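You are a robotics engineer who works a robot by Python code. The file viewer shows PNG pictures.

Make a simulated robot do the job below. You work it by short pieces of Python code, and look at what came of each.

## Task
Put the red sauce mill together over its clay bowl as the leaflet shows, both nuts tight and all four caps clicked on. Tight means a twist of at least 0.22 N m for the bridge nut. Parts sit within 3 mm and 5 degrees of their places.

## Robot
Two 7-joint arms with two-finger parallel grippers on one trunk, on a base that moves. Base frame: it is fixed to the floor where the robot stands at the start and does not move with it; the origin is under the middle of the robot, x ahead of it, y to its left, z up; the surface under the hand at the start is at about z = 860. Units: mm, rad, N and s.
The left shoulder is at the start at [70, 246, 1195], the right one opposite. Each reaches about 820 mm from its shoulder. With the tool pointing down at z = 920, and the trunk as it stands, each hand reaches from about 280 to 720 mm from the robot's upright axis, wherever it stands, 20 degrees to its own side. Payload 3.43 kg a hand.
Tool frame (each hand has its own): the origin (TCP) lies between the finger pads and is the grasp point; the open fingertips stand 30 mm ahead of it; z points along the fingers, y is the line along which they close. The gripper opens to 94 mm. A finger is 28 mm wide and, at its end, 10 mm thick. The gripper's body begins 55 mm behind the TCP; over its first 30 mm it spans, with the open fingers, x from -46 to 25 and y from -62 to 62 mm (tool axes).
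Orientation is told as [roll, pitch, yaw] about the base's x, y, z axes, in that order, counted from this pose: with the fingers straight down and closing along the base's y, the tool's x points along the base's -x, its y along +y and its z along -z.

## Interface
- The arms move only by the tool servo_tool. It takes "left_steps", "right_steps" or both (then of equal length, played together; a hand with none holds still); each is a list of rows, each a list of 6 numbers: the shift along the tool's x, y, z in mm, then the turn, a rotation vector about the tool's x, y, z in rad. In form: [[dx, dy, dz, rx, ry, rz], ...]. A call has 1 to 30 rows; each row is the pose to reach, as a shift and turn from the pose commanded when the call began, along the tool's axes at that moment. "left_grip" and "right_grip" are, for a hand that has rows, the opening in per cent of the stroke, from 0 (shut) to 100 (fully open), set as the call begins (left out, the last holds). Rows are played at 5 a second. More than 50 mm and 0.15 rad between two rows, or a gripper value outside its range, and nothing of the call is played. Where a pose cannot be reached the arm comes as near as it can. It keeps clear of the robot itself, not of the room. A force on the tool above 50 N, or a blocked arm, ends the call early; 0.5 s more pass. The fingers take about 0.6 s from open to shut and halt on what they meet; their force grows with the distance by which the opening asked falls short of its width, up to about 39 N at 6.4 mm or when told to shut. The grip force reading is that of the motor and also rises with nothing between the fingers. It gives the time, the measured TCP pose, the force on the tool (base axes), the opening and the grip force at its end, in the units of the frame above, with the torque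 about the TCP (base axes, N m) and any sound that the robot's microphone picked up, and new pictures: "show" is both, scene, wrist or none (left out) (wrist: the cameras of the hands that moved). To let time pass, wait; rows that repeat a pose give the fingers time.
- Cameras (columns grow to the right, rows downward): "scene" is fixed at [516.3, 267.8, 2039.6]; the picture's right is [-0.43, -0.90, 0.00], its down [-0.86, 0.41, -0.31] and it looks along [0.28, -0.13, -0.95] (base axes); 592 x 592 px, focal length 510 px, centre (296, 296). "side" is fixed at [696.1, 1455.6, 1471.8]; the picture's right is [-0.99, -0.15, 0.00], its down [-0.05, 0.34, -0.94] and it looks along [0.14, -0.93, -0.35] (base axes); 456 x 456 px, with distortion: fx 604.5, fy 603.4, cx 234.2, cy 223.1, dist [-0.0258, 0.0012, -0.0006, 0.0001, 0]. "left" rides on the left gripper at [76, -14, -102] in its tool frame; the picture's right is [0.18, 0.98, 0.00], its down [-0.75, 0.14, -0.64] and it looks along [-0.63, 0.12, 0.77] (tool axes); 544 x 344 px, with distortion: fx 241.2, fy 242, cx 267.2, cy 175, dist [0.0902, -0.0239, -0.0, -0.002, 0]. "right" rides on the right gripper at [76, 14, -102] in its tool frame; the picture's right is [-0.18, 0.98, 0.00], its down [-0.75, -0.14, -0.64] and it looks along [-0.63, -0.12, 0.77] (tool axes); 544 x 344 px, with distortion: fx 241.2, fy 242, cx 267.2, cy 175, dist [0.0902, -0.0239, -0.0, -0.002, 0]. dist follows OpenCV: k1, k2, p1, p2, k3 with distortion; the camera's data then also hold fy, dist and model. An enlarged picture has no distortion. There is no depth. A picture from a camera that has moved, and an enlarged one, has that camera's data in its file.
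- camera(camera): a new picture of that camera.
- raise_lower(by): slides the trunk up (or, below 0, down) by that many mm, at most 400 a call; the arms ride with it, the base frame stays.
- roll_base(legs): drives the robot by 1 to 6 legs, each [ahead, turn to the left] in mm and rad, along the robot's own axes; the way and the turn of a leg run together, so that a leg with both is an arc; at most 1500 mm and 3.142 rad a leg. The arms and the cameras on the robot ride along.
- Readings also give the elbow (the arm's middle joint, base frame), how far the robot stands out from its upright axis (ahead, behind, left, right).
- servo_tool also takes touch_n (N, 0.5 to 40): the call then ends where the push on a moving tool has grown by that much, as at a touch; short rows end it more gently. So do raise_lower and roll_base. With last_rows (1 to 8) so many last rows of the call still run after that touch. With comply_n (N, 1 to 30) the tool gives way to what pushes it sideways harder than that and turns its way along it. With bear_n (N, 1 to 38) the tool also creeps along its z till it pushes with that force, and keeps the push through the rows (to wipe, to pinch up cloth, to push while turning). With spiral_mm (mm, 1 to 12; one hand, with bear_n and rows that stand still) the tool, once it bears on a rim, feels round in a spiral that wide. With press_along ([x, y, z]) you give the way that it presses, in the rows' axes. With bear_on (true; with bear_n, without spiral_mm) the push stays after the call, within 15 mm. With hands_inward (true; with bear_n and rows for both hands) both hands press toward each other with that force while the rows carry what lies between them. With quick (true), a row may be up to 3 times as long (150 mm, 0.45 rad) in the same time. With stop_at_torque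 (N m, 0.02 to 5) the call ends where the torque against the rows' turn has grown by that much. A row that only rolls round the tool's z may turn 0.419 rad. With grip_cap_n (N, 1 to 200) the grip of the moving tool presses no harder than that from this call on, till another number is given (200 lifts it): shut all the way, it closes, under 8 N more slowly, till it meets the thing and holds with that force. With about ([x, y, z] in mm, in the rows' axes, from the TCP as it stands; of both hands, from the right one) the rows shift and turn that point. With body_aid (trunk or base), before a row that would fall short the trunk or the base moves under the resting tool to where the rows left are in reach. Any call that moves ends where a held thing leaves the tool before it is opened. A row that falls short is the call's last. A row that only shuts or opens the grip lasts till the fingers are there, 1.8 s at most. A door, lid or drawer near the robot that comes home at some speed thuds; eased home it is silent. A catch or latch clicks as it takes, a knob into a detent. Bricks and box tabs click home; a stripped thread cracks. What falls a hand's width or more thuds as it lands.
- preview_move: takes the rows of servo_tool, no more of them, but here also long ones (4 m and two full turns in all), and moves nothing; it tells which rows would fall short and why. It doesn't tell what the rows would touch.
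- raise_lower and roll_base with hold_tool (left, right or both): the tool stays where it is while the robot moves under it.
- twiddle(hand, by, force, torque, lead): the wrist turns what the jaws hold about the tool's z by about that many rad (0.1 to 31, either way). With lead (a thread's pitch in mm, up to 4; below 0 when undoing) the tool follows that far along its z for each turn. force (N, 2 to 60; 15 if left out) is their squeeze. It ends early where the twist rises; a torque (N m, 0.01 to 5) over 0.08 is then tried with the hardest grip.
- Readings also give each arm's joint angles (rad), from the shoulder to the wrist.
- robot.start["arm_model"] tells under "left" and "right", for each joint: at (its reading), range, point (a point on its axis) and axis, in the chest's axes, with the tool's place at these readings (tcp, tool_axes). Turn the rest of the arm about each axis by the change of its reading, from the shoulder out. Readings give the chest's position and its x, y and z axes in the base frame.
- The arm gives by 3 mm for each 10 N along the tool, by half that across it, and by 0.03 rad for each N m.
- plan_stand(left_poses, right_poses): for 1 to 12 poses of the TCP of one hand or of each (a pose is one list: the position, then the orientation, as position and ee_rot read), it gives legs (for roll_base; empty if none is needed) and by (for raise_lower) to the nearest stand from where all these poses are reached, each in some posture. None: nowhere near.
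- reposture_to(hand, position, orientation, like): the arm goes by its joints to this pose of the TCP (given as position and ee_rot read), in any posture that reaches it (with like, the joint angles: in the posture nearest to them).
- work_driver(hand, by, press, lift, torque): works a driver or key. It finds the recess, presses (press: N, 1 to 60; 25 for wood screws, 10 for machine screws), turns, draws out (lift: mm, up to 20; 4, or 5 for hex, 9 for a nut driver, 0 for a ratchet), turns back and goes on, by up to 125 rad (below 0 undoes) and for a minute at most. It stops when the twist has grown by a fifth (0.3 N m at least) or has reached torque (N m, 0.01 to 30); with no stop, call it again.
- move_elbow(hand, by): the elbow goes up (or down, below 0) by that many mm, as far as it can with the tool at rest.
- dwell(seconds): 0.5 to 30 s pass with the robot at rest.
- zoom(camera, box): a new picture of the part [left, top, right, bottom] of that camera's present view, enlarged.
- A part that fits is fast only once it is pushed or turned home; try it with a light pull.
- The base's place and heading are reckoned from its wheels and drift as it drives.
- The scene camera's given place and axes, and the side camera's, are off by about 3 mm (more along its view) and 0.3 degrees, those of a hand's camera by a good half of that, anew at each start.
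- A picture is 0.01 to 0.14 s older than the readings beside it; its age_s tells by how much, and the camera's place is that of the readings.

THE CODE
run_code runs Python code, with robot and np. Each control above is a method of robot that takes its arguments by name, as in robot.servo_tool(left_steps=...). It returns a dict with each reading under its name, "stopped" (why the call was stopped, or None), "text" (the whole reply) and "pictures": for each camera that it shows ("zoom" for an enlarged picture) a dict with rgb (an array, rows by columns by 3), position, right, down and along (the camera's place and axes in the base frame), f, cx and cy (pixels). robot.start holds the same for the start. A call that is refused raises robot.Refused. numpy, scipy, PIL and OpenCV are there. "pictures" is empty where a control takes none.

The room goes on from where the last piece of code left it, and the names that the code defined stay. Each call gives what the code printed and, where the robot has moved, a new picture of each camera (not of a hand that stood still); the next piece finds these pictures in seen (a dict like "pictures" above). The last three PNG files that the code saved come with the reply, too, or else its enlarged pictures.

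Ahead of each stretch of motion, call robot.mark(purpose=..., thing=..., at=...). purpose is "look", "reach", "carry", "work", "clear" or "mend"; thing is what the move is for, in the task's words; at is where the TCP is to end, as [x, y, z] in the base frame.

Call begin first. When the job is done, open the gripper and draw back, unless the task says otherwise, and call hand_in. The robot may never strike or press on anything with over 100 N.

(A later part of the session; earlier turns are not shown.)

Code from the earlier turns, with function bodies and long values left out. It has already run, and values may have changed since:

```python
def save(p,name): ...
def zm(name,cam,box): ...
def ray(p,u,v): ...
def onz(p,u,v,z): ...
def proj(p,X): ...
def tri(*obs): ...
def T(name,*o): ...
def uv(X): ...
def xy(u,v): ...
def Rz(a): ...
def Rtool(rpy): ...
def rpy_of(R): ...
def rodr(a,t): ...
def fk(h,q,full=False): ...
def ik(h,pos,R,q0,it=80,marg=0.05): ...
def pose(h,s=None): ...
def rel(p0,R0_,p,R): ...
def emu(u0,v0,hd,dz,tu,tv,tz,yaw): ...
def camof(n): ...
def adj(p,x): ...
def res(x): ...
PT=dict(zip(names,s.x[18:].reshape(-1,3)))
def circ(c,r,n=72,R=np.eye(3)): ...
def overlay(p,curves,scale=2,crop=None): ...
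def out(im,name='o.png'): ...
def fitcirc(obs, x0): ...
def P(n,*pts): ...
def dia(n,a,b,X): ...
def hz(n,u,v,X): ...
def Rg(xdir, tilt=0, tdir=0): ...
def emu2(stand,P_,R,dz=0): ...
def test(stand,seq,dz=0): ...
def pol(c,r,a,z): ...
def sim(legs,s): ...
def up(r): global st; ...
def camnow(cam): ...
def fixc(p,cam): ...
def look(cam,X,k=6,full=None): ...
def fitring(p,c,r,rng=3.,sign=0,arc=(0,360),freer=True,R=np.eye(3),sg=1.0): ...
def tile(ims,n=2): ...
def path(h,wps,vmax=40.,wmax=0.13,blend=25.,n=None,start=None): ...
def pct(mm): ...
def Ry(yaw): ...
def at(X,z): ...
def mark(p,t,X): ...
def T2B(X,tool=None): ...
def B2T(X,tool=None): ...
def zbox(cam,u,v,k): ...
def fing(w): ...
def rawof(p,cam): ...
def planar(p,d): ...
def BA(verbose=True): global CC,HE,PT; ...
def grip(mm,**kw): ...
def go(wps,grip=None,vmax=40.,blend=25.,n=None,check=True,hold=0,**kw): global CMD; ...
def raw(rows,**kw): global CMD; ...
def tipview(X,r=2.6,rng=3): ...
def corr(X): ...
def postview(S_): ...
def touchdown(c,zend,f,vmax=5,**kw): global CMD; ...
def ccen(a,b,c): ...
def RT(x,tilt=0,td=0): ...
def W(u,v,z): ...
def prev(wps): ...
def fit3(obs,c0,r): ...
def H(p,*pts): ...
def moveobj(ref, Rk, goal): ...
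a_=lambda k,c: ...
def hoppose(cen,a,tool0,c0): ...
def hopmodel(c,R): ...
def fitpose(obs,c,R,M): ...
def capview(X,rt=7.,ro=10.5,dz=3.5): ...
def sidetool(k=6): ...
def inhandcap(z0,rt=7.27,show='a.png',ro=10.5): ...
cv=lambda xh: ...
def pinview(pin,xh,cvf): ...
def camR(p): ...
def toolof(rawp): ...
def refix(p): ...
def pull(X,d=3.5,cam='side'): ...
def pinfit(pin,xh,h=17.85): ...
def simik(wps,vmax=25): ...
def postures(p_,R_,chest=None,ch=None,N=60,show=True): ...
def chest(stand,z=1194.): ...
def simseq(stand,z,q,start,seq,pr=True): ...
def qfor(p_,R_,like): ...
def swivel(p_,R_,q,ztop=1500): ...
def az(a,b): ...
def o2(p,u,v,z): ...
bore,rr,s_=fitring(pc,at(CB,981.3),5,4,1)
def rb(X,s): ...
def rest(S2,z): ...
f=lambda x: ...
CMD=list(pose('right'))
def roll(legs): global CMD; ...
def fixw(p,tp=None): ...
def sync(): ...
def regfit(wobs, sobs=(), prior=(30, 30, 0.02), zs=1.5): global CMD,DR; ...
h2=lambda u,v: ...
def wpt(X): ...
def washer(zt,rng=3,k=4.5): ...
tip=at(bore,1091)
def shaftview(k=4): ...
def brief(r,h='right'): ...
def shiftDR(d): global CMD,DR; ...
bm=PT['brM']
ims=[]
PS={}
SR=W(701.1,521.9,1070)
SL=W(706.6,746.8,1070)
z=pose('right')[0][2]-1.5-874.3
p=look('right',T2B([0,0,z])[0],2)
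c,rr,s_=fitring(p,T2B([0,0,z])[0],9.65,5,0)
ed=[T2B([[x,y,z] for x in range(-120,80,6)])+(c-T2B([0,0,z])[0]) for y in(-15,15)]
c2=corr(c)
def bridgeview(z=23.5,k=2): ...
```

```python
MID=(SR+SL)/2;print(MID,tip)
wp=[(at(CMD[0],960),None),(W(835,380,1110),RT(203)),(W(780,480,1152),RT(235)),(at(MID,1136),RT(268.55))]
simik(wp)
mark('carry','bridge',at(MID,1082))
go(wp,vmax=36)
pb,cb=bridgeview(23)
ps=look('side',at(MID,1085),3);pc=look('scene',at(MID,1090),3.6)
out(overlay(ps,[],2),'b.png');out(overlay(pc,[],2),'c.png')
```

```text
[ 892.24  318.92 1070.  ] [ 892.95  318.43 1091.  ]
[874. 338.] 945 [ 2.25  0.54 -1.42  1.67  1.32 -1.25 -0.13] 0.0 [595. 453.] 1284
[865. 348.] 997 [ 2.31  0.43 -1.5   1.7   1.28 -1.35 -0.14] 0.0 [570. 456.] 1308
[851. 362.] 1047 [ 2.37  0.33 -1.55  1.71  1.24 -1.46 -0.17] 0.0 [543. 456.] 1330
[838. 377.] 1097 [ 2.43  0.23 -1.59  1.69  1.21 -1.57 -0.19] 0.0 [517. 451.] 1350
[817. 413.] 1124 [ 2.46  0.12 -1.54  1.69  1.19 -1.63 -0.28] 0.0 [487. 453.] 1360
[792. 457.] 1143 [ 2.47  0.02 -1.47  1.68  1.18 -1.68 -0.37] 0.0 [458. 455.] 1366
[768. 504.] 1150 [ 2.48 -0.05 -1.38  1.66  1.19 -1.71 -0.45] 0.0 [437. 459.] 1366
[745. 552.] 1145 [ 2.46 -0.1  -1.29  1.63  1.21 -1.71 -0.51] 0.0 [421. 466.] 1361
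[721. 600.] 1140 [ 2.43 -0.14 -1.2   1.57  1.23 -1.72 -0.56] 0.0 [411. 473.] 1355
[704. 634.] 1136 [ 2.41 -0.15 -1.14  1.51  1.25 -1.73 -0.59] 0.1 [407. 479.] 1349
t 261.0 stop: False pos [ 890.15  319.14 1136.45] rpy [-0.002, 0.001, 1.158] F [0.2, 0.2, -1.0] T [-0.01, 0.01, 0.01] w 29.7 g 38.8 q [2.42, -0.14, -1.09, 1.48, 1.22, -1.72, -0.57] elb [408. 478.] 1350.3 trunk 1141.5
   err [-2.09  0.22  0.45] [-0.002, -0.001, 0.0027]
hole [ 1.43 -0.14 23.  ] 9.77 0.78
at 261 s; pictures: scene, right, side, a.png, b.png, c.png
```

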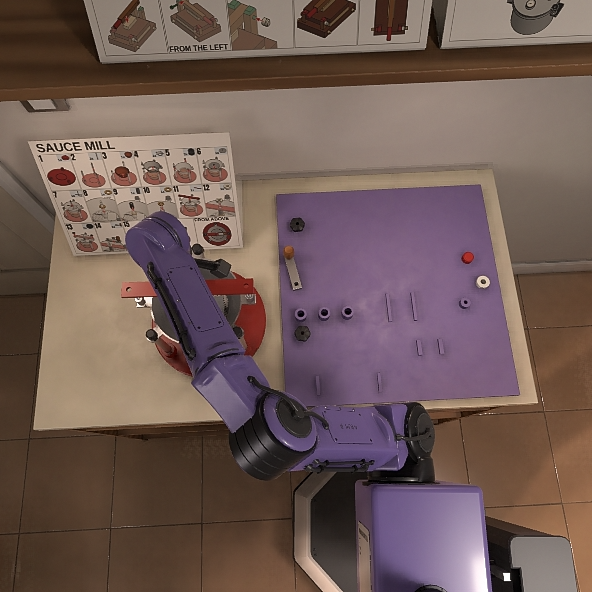

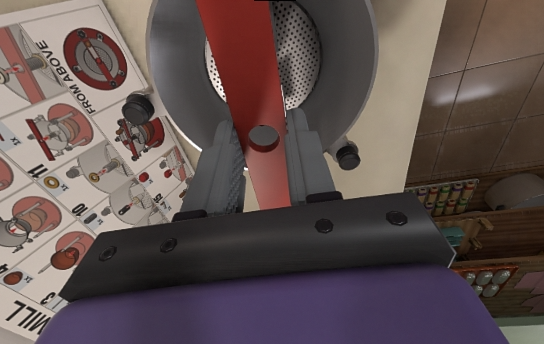

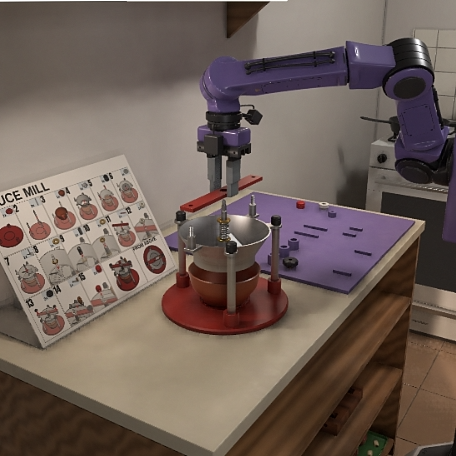

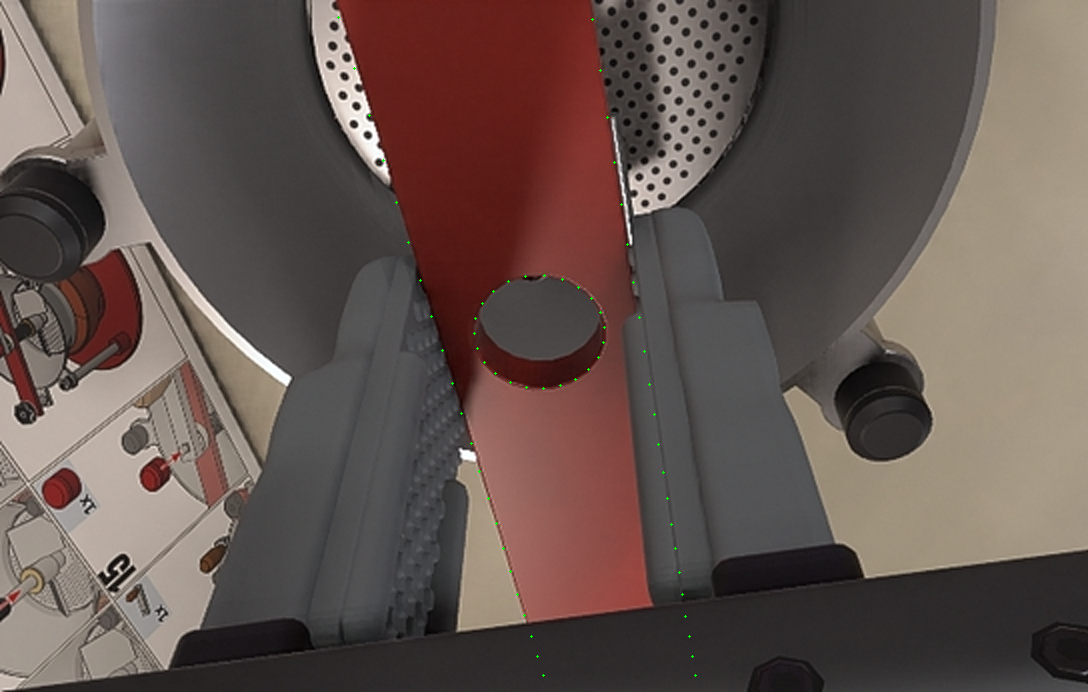

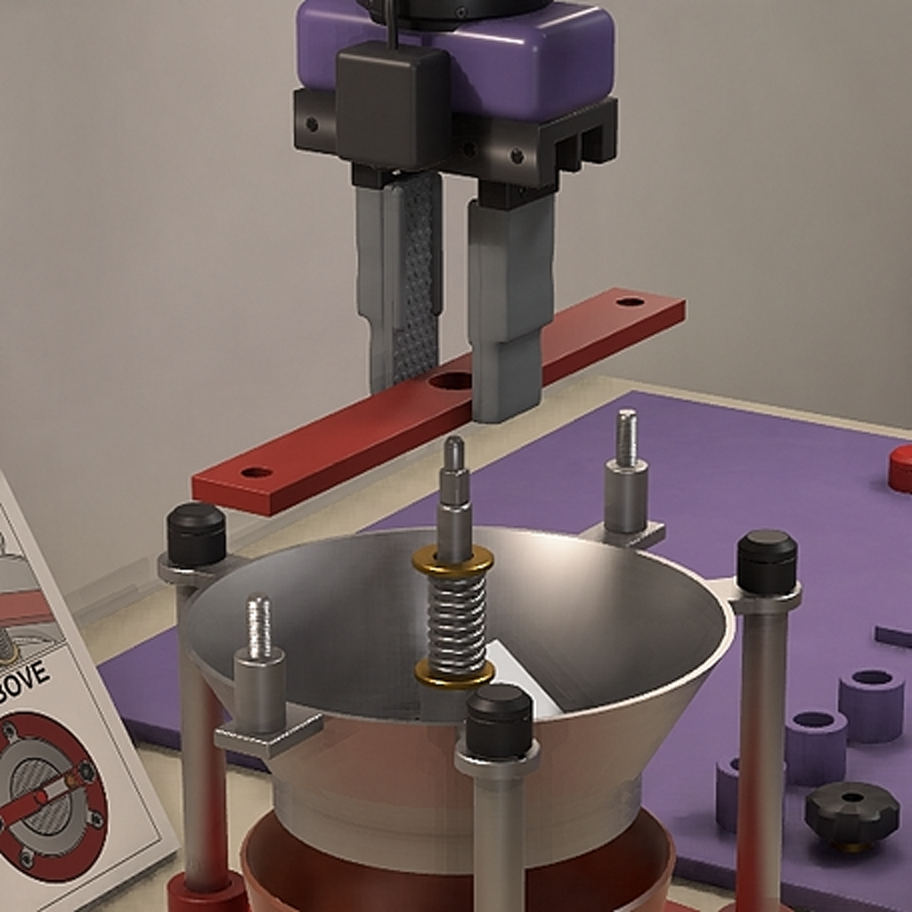

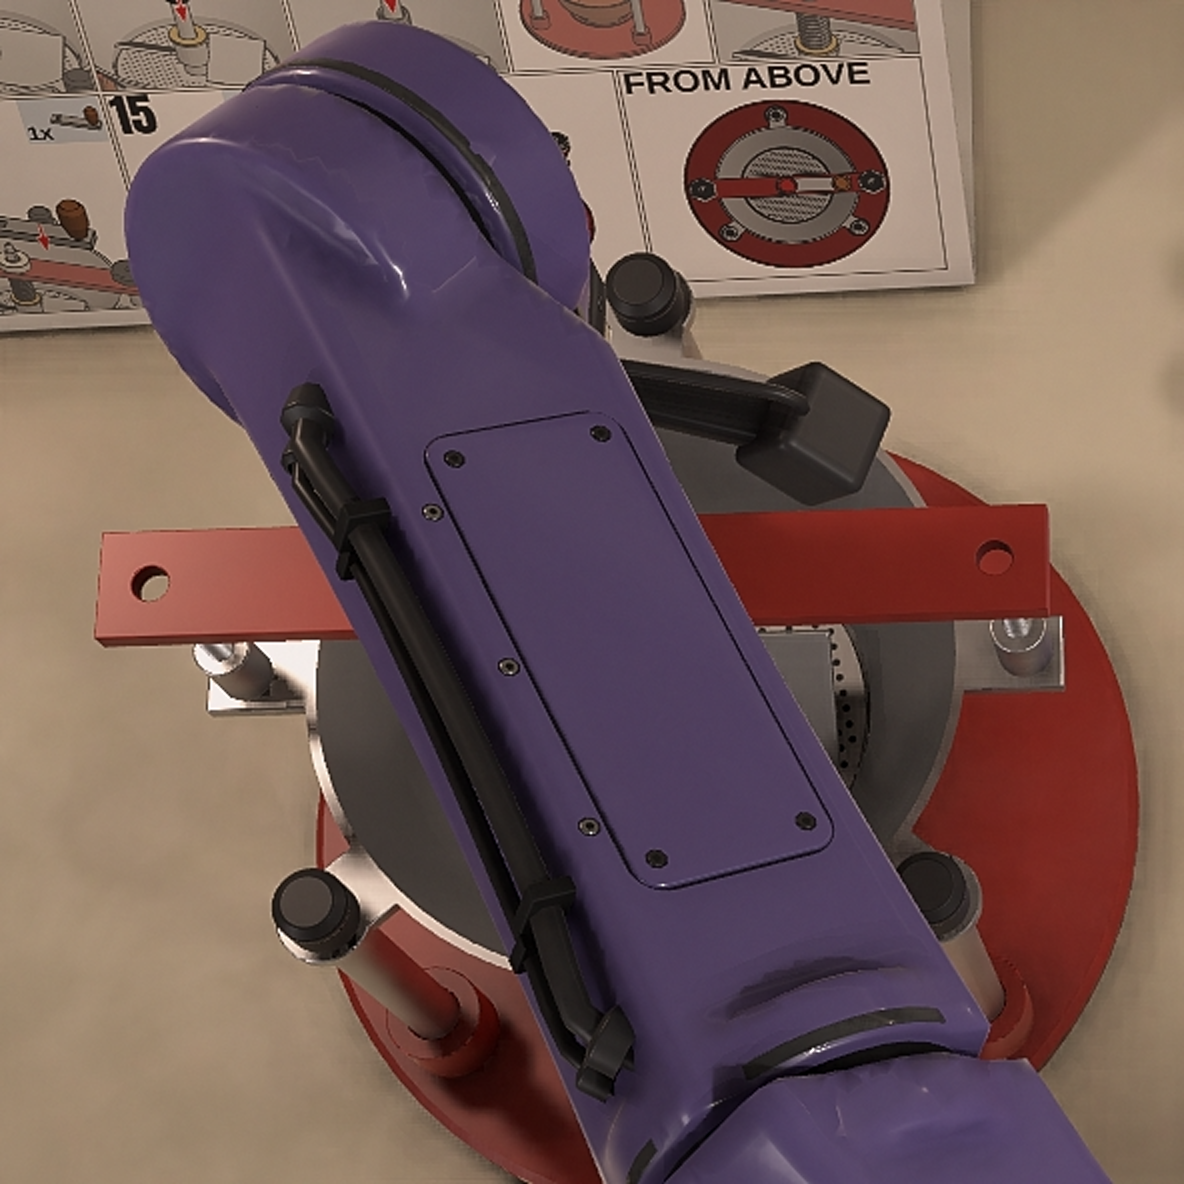

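```python
def tri2(obs):
    A=np.zeros((3,3));b=np.zeros(3)
    for p,w in obs:
        o,d=ray(p,w[0],w[1]);d=d/np.linalg.norm(d);M=np.eye(3)-np.outer(d,d);A+=M;b+=M@o
    X=np.linalg.solve(A,b);return X,[np.round(proj(p,X)-w,1).tolist() for p,w in obs]
def tilepx(nm,cam,X,x,y):
    p=PS[nm,cam][0];w=proj(p,X).astype(int);return np.array([(max(0,w[0]*4-200)+x-1.5)/4,(max(0,w[1]*4-200)+y-1.5)/4])
X0R,X0L=W(700,521,1070),W(706,746,1070)
sR,e=tri2([(PS['R','scene'][0],tilepx('R','scene',X0R,187,193)),(PS['R','side'][0],proj(*PS['R','side']))]);print(uv(sR),sR[2],e)
sL,e=tri2([(PS['L','scene'][0],proj(*PS['L','scene'])),(PS['L','side'][0],tilepx('L','side',X0L,192,198))]);print(uv(sL),sL[2],e)
def endholes(g=None):
    res=[];ims=[]
    for i,x in enumerate((112.5+1.3,-112.5+1.3)):
        X=T2B([x,0,23])[0]+(g[i] if g is not None else 0);ob=[]
        for cam in('scene','side'):
            p=look(cam,X,6);c,rr,s_=fitring(p,X,4.8,3 if cam=='scene' else 5,0,freer=False);ob.append((p,proj(p,c)))
            w=proj(p,c).astype(int);im=overlay(p,[circ(c,4.8,12)],4);x0=max(0,w[0]*4-200);y0=max(0,w[1]*4-200);ims.append(im[y0:y0+400,x0:x0+400])
        Y,e=tri2(ob);res.append(Y);print(uv(Y),Y[2],e,'vs reading',Y-T2B([x,0,23])[0])
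    out(tile(ims,2),'a.png');return res
hR,hL=endholes()
print('need R',uv(sR)-uv(hR),'L',uv(sL)-uv(hL),az(hR,hL),az(sR,sL))
```

```text
[701.11 522.22] 1070.4723877944455 [[-0.2, -0.4], [0.4, 0.2]]
[706.63 746.68] 1070.5639060507958 [[-0.1, -0.2], [0.3, 0.1]]
[700.09 523.1 ] 1112.1504551984217 [[0.0, 0.1], [-0.0, 0.0]] vs reading [ 1.93  2.61 -1.47]
[705.57 747.61] 1111.656927360223 [[-0.1, -0.3], [0.4, 0.2]] vs reading [ 2.13  2.06 -1.64]
need R [ 1.02 -0.88] L [ 1.06 -0.93] 88.60220304061271 88.59063284164598
at 261 s; pictures: a.png
```

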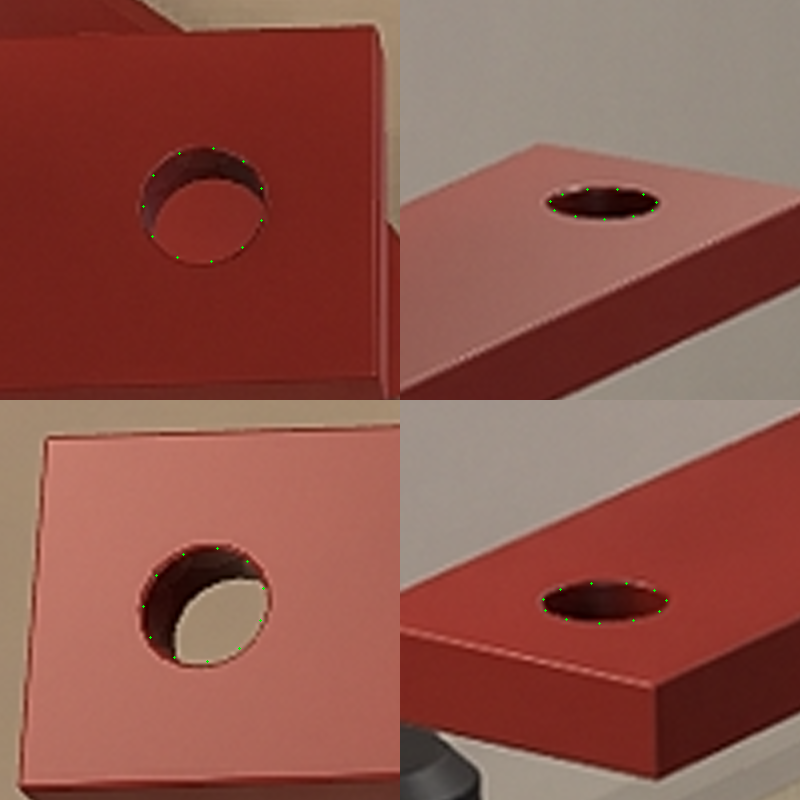

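```python
d=((sR-hR)+(sL-hL))/2
go([(at(CMD[0]+d,1106),None)],vmax=14)
hR,hL=endholes([np.array([2,2.3,-1.5])]*2)
print('need R',uv(sR)-uv(hR),'L',uv(sL)-uv(hL),az(hR,hL),az(sR,sL))
```

```text
t 262.3 stop: False pos [ 893.38  316.12 1106.06] rpy [-0.003, 0.002, 1.158] F [-0.1, 0.4, -1.6] T [0.01, -0.04, -0.02] w 29.7 g 39.2 q [2.38, -0.14, -1.09, 1.52, 1.23, -1.64, -0.64] elb [405. 486.] 1338.8 trunk 1141.3
   err [ 0.52 -1.57  0.06] [-0.0025, -0.002, 0.0027]
[702.26 521.78] 1082.217108889581 [[0.0, 0.1], [-0.0, 0.0]] vs reading [ 0.19  3.6  -1.02]
[707.46 746.23] 1081.5542734809726 [[-0.1, -0.2], [0.2, 0.1]] vs reading [ 0.1   3.09 -1.34]
need R [-1.15  0.44] L [-0.83  0.45] 88.67319687142012 88.59063284164598
at 262 s; pictures: scene, right, side, a.png
```

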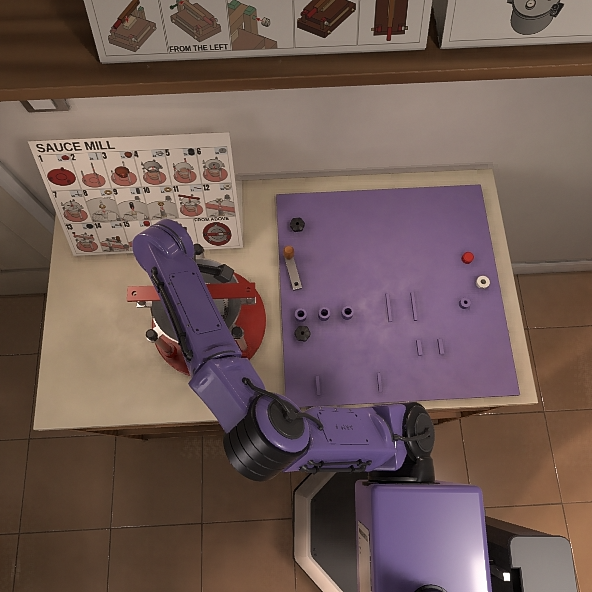

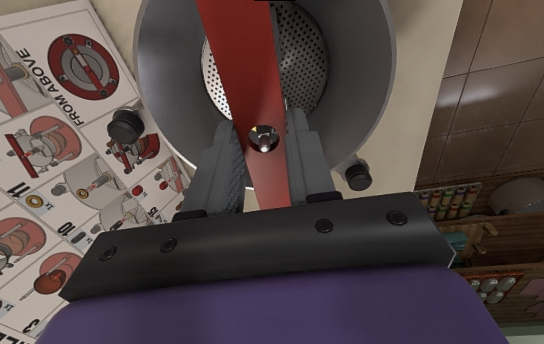

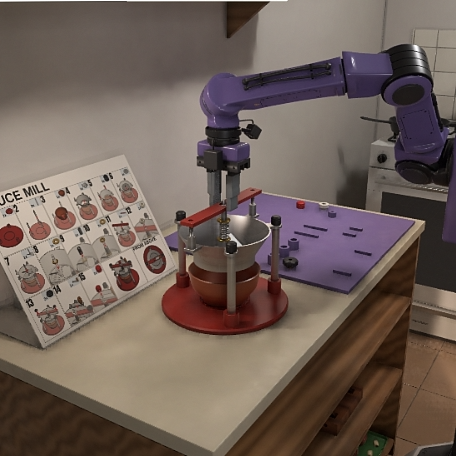

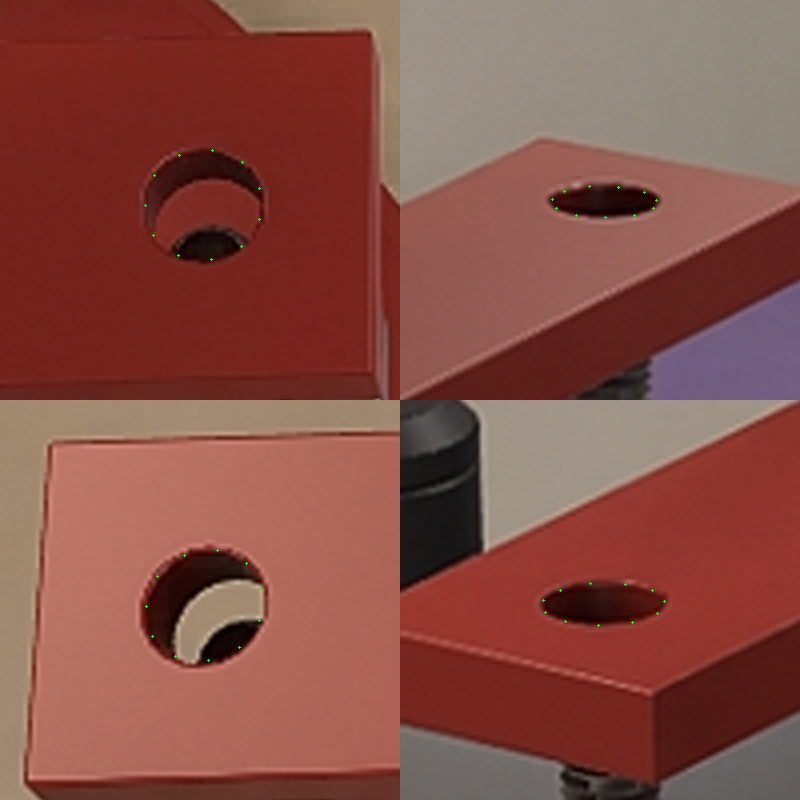

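```python
d=((sR-hR)+(sL-hL))/2
touchdown(CMD[0]+d*0.85,1078,4,vmax=5)
ps=look('side',at(MID,1060),3);out(overlay(ps,[],2),'b.png')
pb,cb=bridgeview(23)
```

```text
t 264.5 stop: True pos [ 893.07  317.53 1082.02] rpy [-0.002, 0.001, 1.158] F [0.4, 0.8, 0.4] T [0.08, -0.02, -0.03] w 29.7 g 39.4 q [2.35, -0.14, -1.07, 1.56, 1.23, -1.57, -0.68] elb [407. 491.] 1336.0 trunk 1141.2
   > stopped in row 8 (right hand): the force on the tool changed by as much as was asked; the commanded pose now lies on the row's line, as far along as the tool got
   (cmd rebased)
hole [ 1.44  0.34 23.  ] 9.5 0.73
at 265 s; pictures: scene, right, side, b.png, a.png
```

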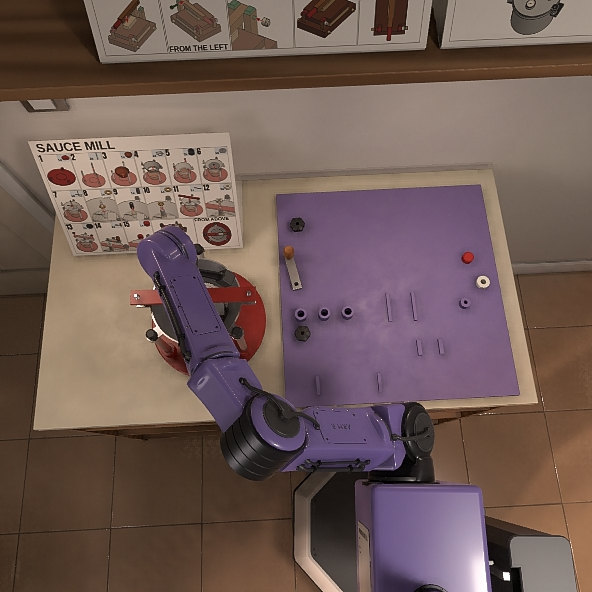

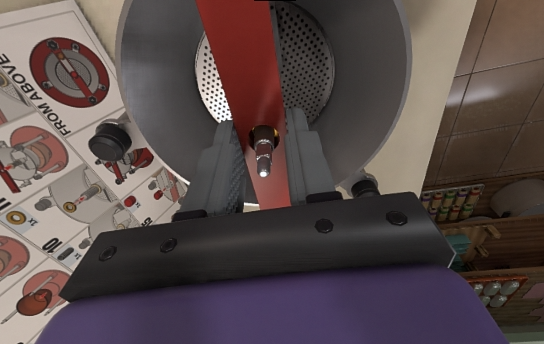

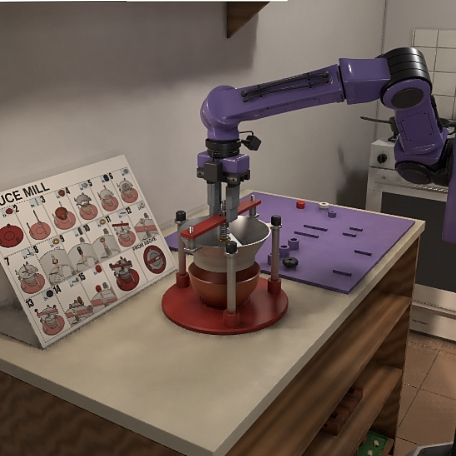

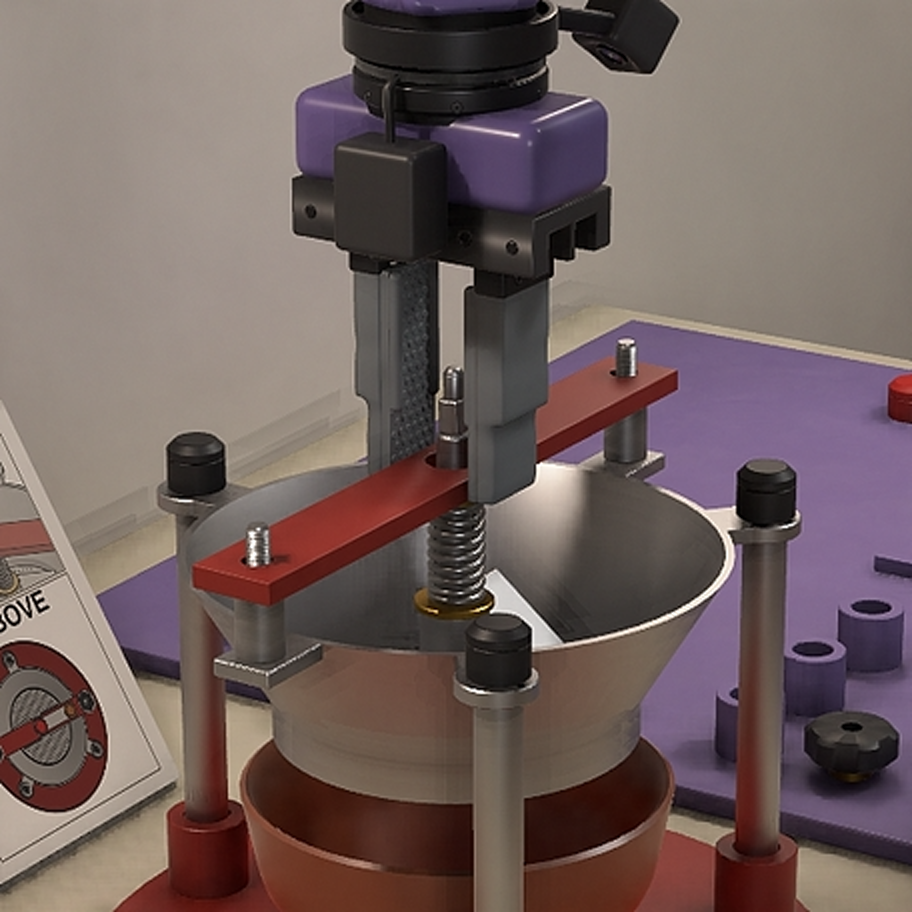

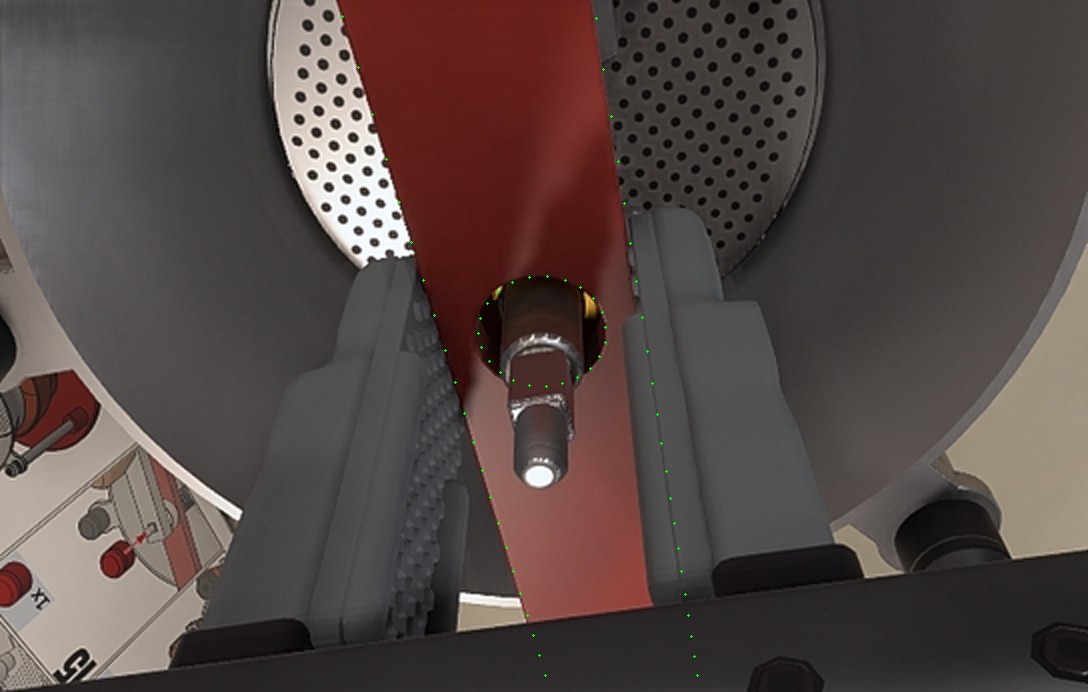

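```python
mark('clear','bridge',at(CMD[0],1135))
grip(46)
go([(at(CMD[0],1135),None)],vmax=30)
pw=look('right',at(bore,1065),5);out(overlay(pw,[],2),'b.png')
ps=look('side',at(MID,1060),3);out(overlay(ps,[],2),'c.png')
spc=PT['spacer']
p=look('side',at(spc,880),6);out(overlay(p,[circ(at(spc,884),15,24),circ(at(spc,875),15,24),circ(at(spc,866.8),9,24)],2),'a.png')
wp=[(W(790,420,1135),RT(228)),(W(815,130,1010),RT(192)),(at(spc,935),RT(180))]
simik(wp)
```

```text
t 265.1 stop: False pos [ 892.9   317.51 1082.15] rpy [-0.002, 0.002, 1.158] F [-0.3, -0.7, 0.0] T [0.0, -0.02, -0.01] w 45.7 g 0.1 q [2.35, -0.14, -1.06, 1.56, 1.23, -1.57, -0.68] elb [404. 492.] 1333.8 trunk 1141.3
t 266.4 stop: False pos [ 892.74  316.93 1135.44] rpy [-0.003, 0.0, 1.157] F [0.3, 0.4, -0.1] T [-0.01, 0.01, -0.02] w 45.7 g 0.1 q [2.42, -0.13, -1.09, 1.47, 1.21, -1.71, -0.57] elb [411. 478.] 1349.2 trunk 1141.4
   err [ 0.52 -1.43  0.44] [-0.0014, -0.0021, 0.0022]
[728. 575.] 1135 [ 2.47 -0.13 -1.21  1.63  1.18 -1.67 -0.57] 0.0 [413. 464.] 1362
[756. 504.] 1135 [ 2.5  -0.08 -1.34  1.73  1.15 -1.63 -0.53] 0.0 [427. 455.] 1370
[784. 434.] 1135 [ 2.52  0.01 -1.48  1.77  1.12 -1.61 -0.49] 0.0 [452. 445.] 1374
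[795. 364.] 1111 [ 2.52  0.09 -1.59  1.86  1.1  -1.52 -0.55] 0.0 [476. 438.] 1375
[801. 294.] 1081 [ 2.54  0.21 -1.7   1.92  1.09 -1.42 -0.64] 0.0 [509. 426.] 1371
[807. 224.] 1051 [ 2.57  0.37 -1.81  1.92  1.09 -1.33 -0.71] 0.0 [551. 403.] 1364
[813. 154.] 1020 [ 2.64  0.56 -1.92  1.86  1.11 -1.27 -0.75] 0.0 [595. 368.] 1349
[800.  87.] 989 [ 2.75  0.72 -2.07  1.82  1.15 -1.22 -0.84] 0.0 [626. 331.] 1333
[776.  22.] 958 [ 2.89  0.87 -2.26  1.77  1.22 -1.19 -0.95] 0.0 [651. 288.] 1310
[759. -25.] 935 [ 2.97  1.04 -2.43  1.7   1.4  -1.26 -1.02] 0.0 [673. 264.] 1273
at 266 s; pictures: scene, right, side, b.png, c.png, a.png
```

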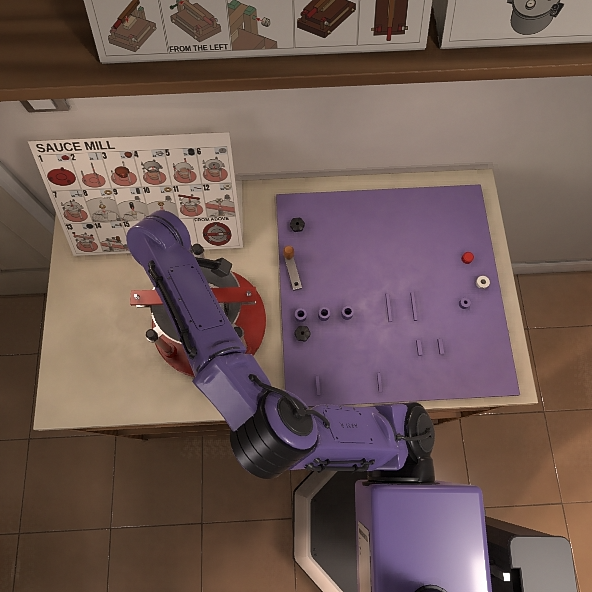

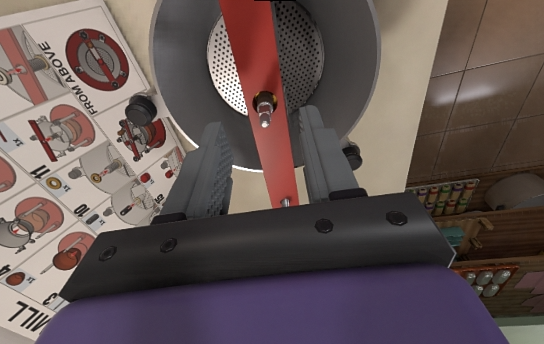

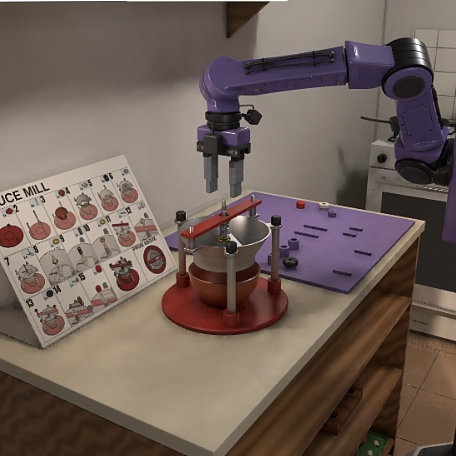

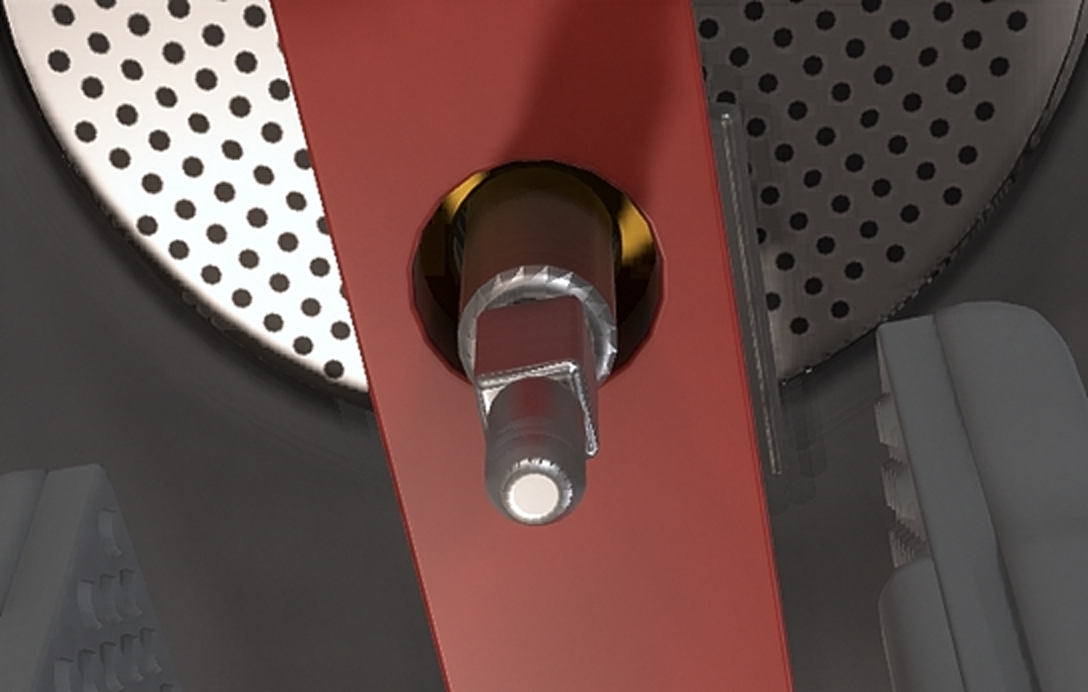

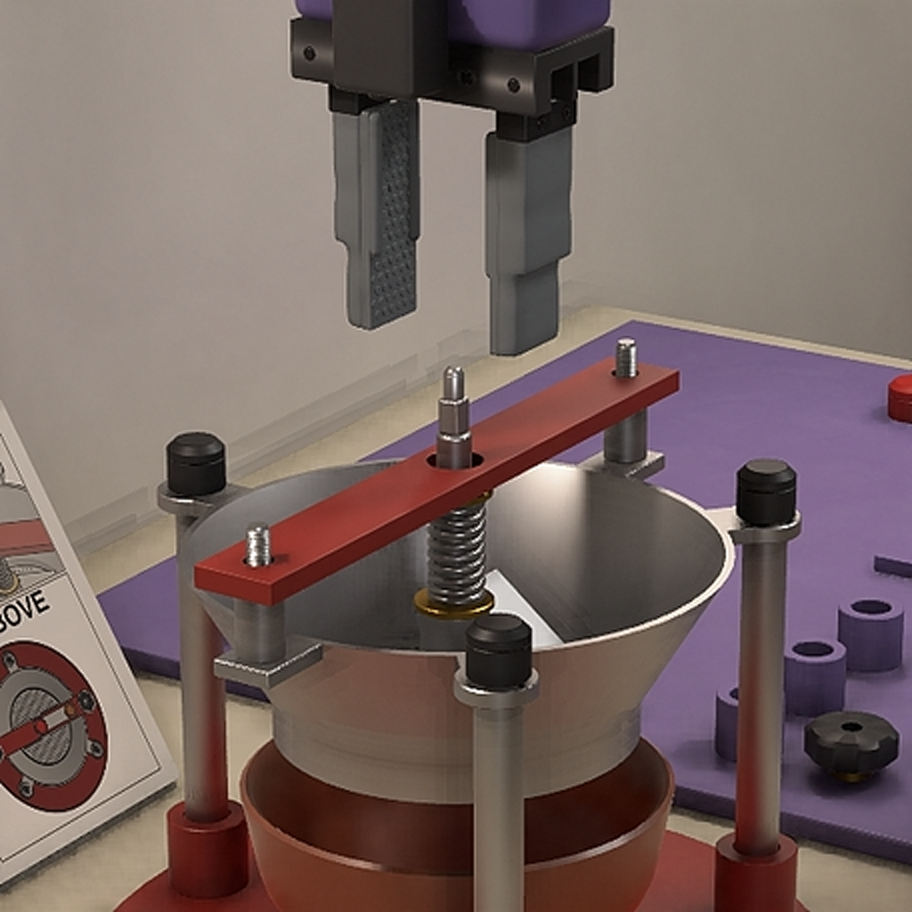

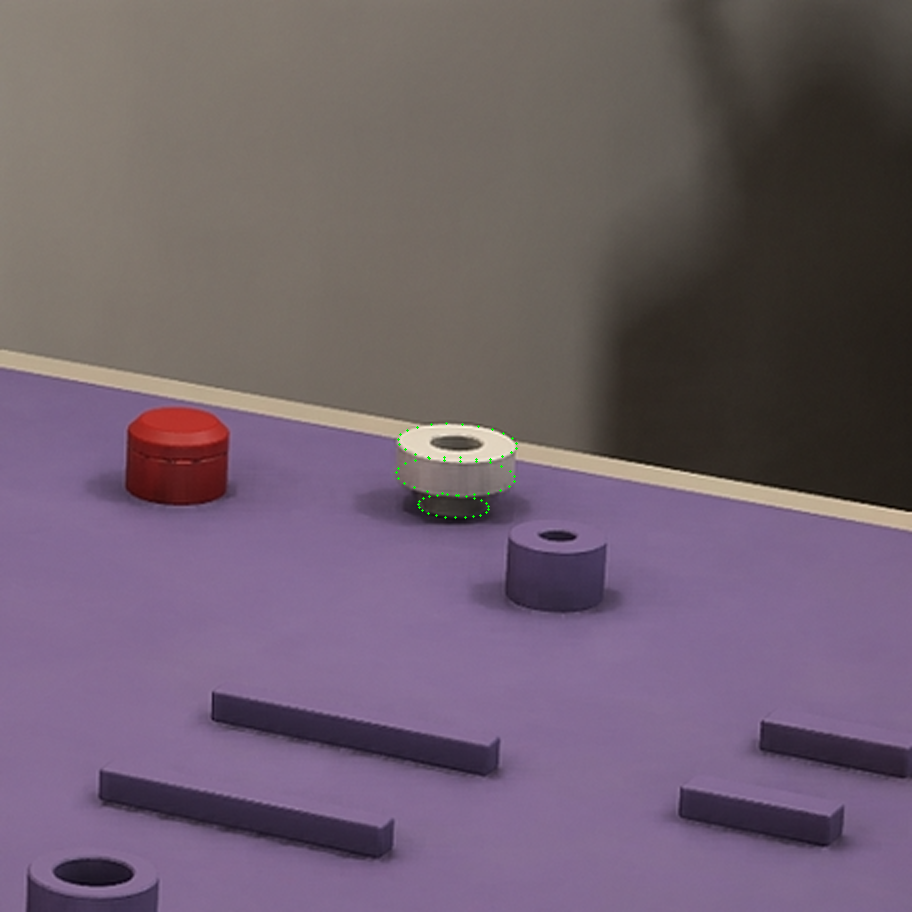

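```python
pwsq=pw
a,b,c_=[o2(pw,x,y,1080.5) for x,y in((479,378),(575,366),(594,454))]
print('edges',az(a,b),np.linalg.norm(a-b),az(b,c_),np.linalg.norm(b-c_))
print([j['range'] for j in robot.start['arm_model']['right']['joints']] if 'joints' in robot.start['arm_model']['right'] else robot.start['arm_model']['right'])
prev(wp)
```

```text
edges 175.47618975837403 6.818814881598913 89.46489961429384 6.921921359589389
{'at': [2.7564, 0.37507, 0.48031, 1.78373, -0.12287, -1.43047, 0.97162], 'range': [[-1.15192, 2.96706], [-0.40143, 2.56563], [-2.56563, 2.56563], [0.03491, 2.51327], [-2.86234, 2.86234], [-2.86234, 2.86234], [-3.00197, 3.00197]], 'point': [[69.8, -177.1, 0.1], [69.8, -246.3, 0.1], [100.2, -278.1, 75.0], [197.3, -339.6, 244.5], [297.7, -294.3, 230.5], [477.7, -181.1, 149.9], [477.8, -181.1, 94.9]], 'axis': [[0.0, -1.0, 0.0], [0.9268, 0.0, -0.3756], [0.3495, -0.3663, 0.8624], [-0.3062, 0.8252, 0.4746], [0.7916, 0.4977, -0.3545], [0.7152, -0.4886, -0.4998], [0.0006, 0.0001, -1.0]], 'slides': [False, False, False, False, False, False, False], 'tcp': [477.9, -181.1, -40.1], 'tool_axes': [[-1.0, 0.0004, -0.0006], [0.0004, 1.0, 0.0001], [0.0006, 0.0001, -1.0]]}
every row is in reach
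at 266 s; pictures: scene, side
```

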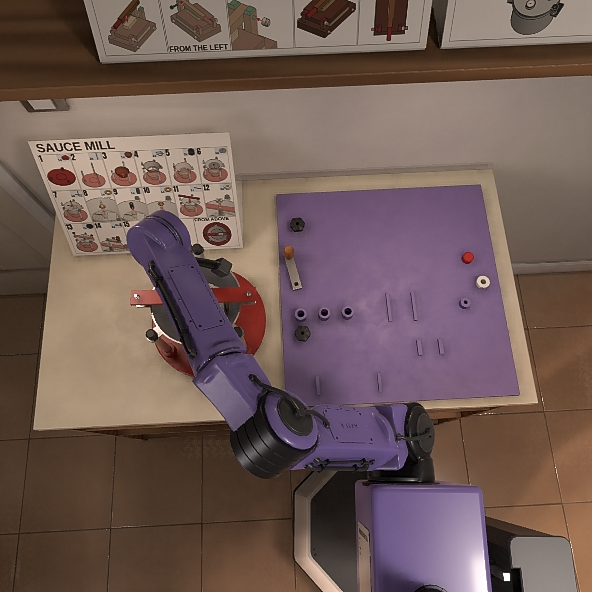

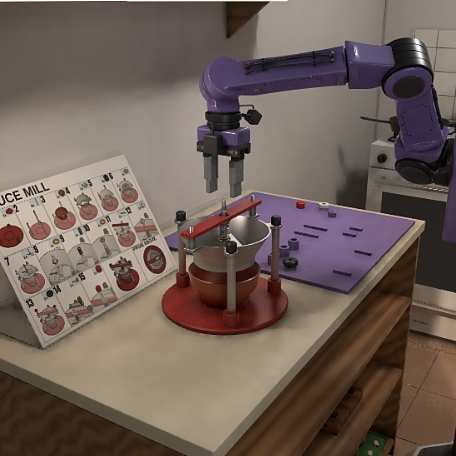

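```python
mark('reach','spacer',at(spc,908))
wp=[(W(800,430,1135),RT(228)),(W(835,130,1000),RT(195)),(at(spc,935),RT(184))]
go(wp,vmax=42)
def spacerview(z,k=4.5):
    tR=pose('right')[1];p=look('right',T2B([0,0,z])[0],k);c,rr,s_=fitring(p,T2B([0,0,z])[0],6.85,5,0,R=tR);print('hole',B2T(c),round(rr,2),round(s_,2))
    c2,rr2,s_=fitring(p,c,15,1,0,R=tR,arc=(100,260));print('outer',B2T(c2),round(rr2,2),round(s_,2))
    out(overlay(p,[circ(c2,rr2,48,tR),circ(c,rr,24,tR)],2),'a.png');return c
c=spacerview(pose('right')[0][2]-2.5-884)
ps,cs=sidetool(6);out(overlay(ps,cs+[circ(at(spc,884),15,24)],2),'b.png')
```

```text
t 271.0 stop: False pos [ 692.49 -313.51  938.56] rpy [0.003, -0.002, -0.32] F [0.6, -0.9, -0.1] T [-0.03, 0.0, 0.03] w 45.7 g 0.0 q [2.57, 1.16, -2.22, 1.71, 1.69, -1.47, -1.08] elb [693. 299.] 1228.4 trunk 1140.9
   (cmd rebased)
hole [ 0.53  0.63 52.06] 6.55 0.82
outer [ 0.56  0.62 52.06] 14.96 0.95
at 271 s; pictures: scene, right, side, a.png, b.png
```

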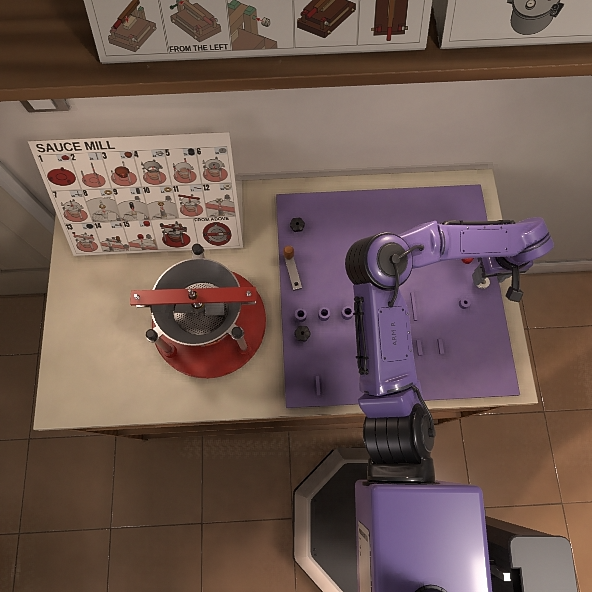

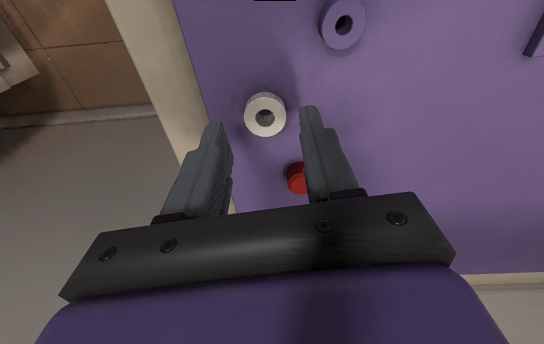

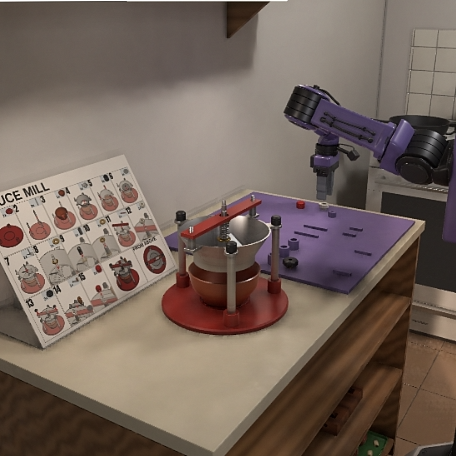

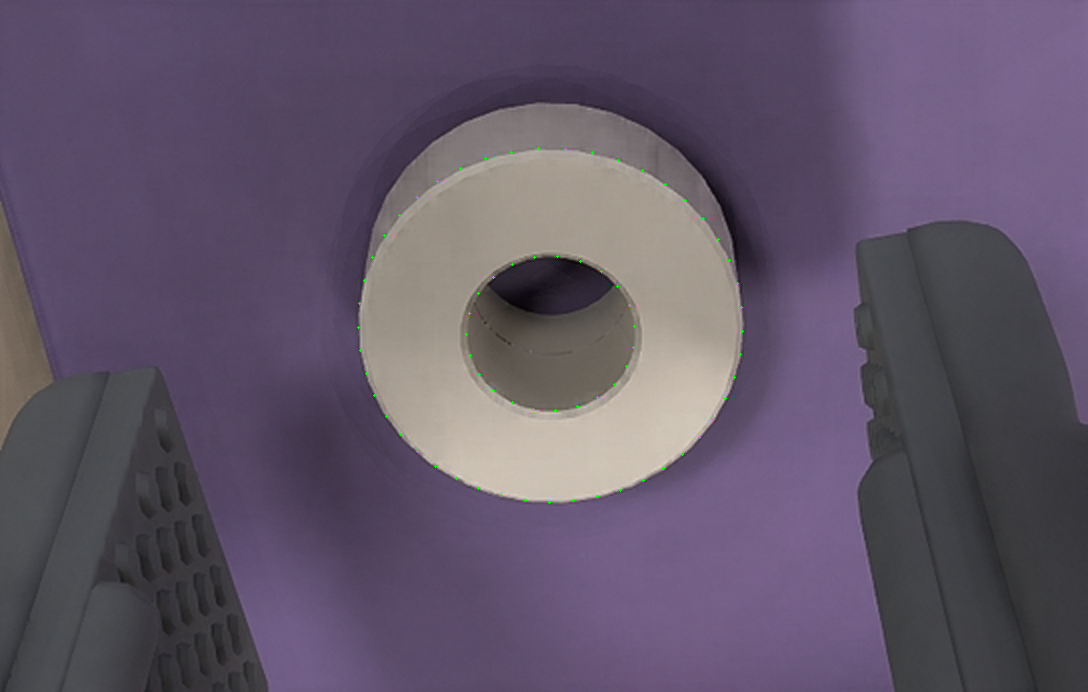

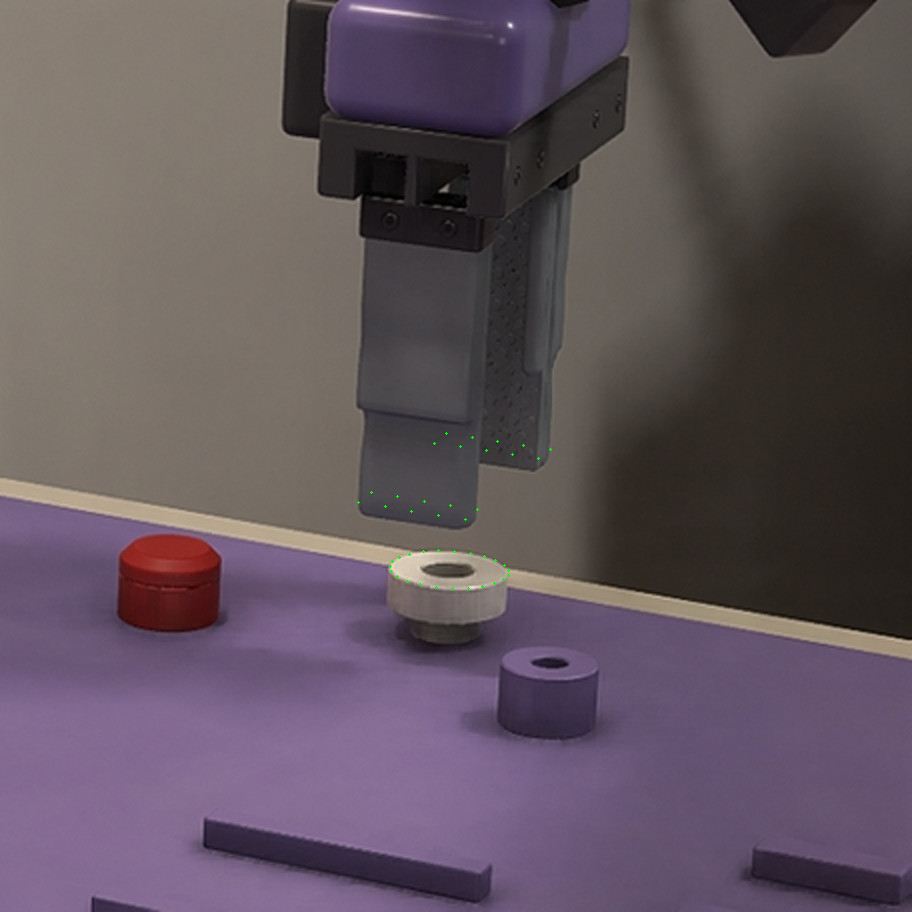

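```python
go([(at(c,CMD[0][2]-29.3),None)],vmax=12)
c=spacerview(22.7)
ps,cs=sidetool(6);out(overlay(ps,cs+[circ(at(spc,884),15,24)],2),'b.png')
```

```text
t 272.3 stop: False pos [ 691.62 -311.76  906.64] rpy [0.003, -0.001, -0.319] F [-0.5, -0.3, 0.8] T [0.01, -0.04, 0.01] w 45.7 g 0.1 q [2.57, 1.2, -2.17, 1.71, 1.69, -1.39, -1.12] elb [694. 297.] 1219.9 trunk 1140.9
   err [-0.71  0.87 -2.62] [0.0004, 0.0015, 0.0013]
hole [-1.37 -0.4  22.7 ] 6.67 0.71
outer [-1.76 -0.56 22.7 ] 14.84 0.92
at 272 s; pictures: scene, right, side, a.png, b.png
```

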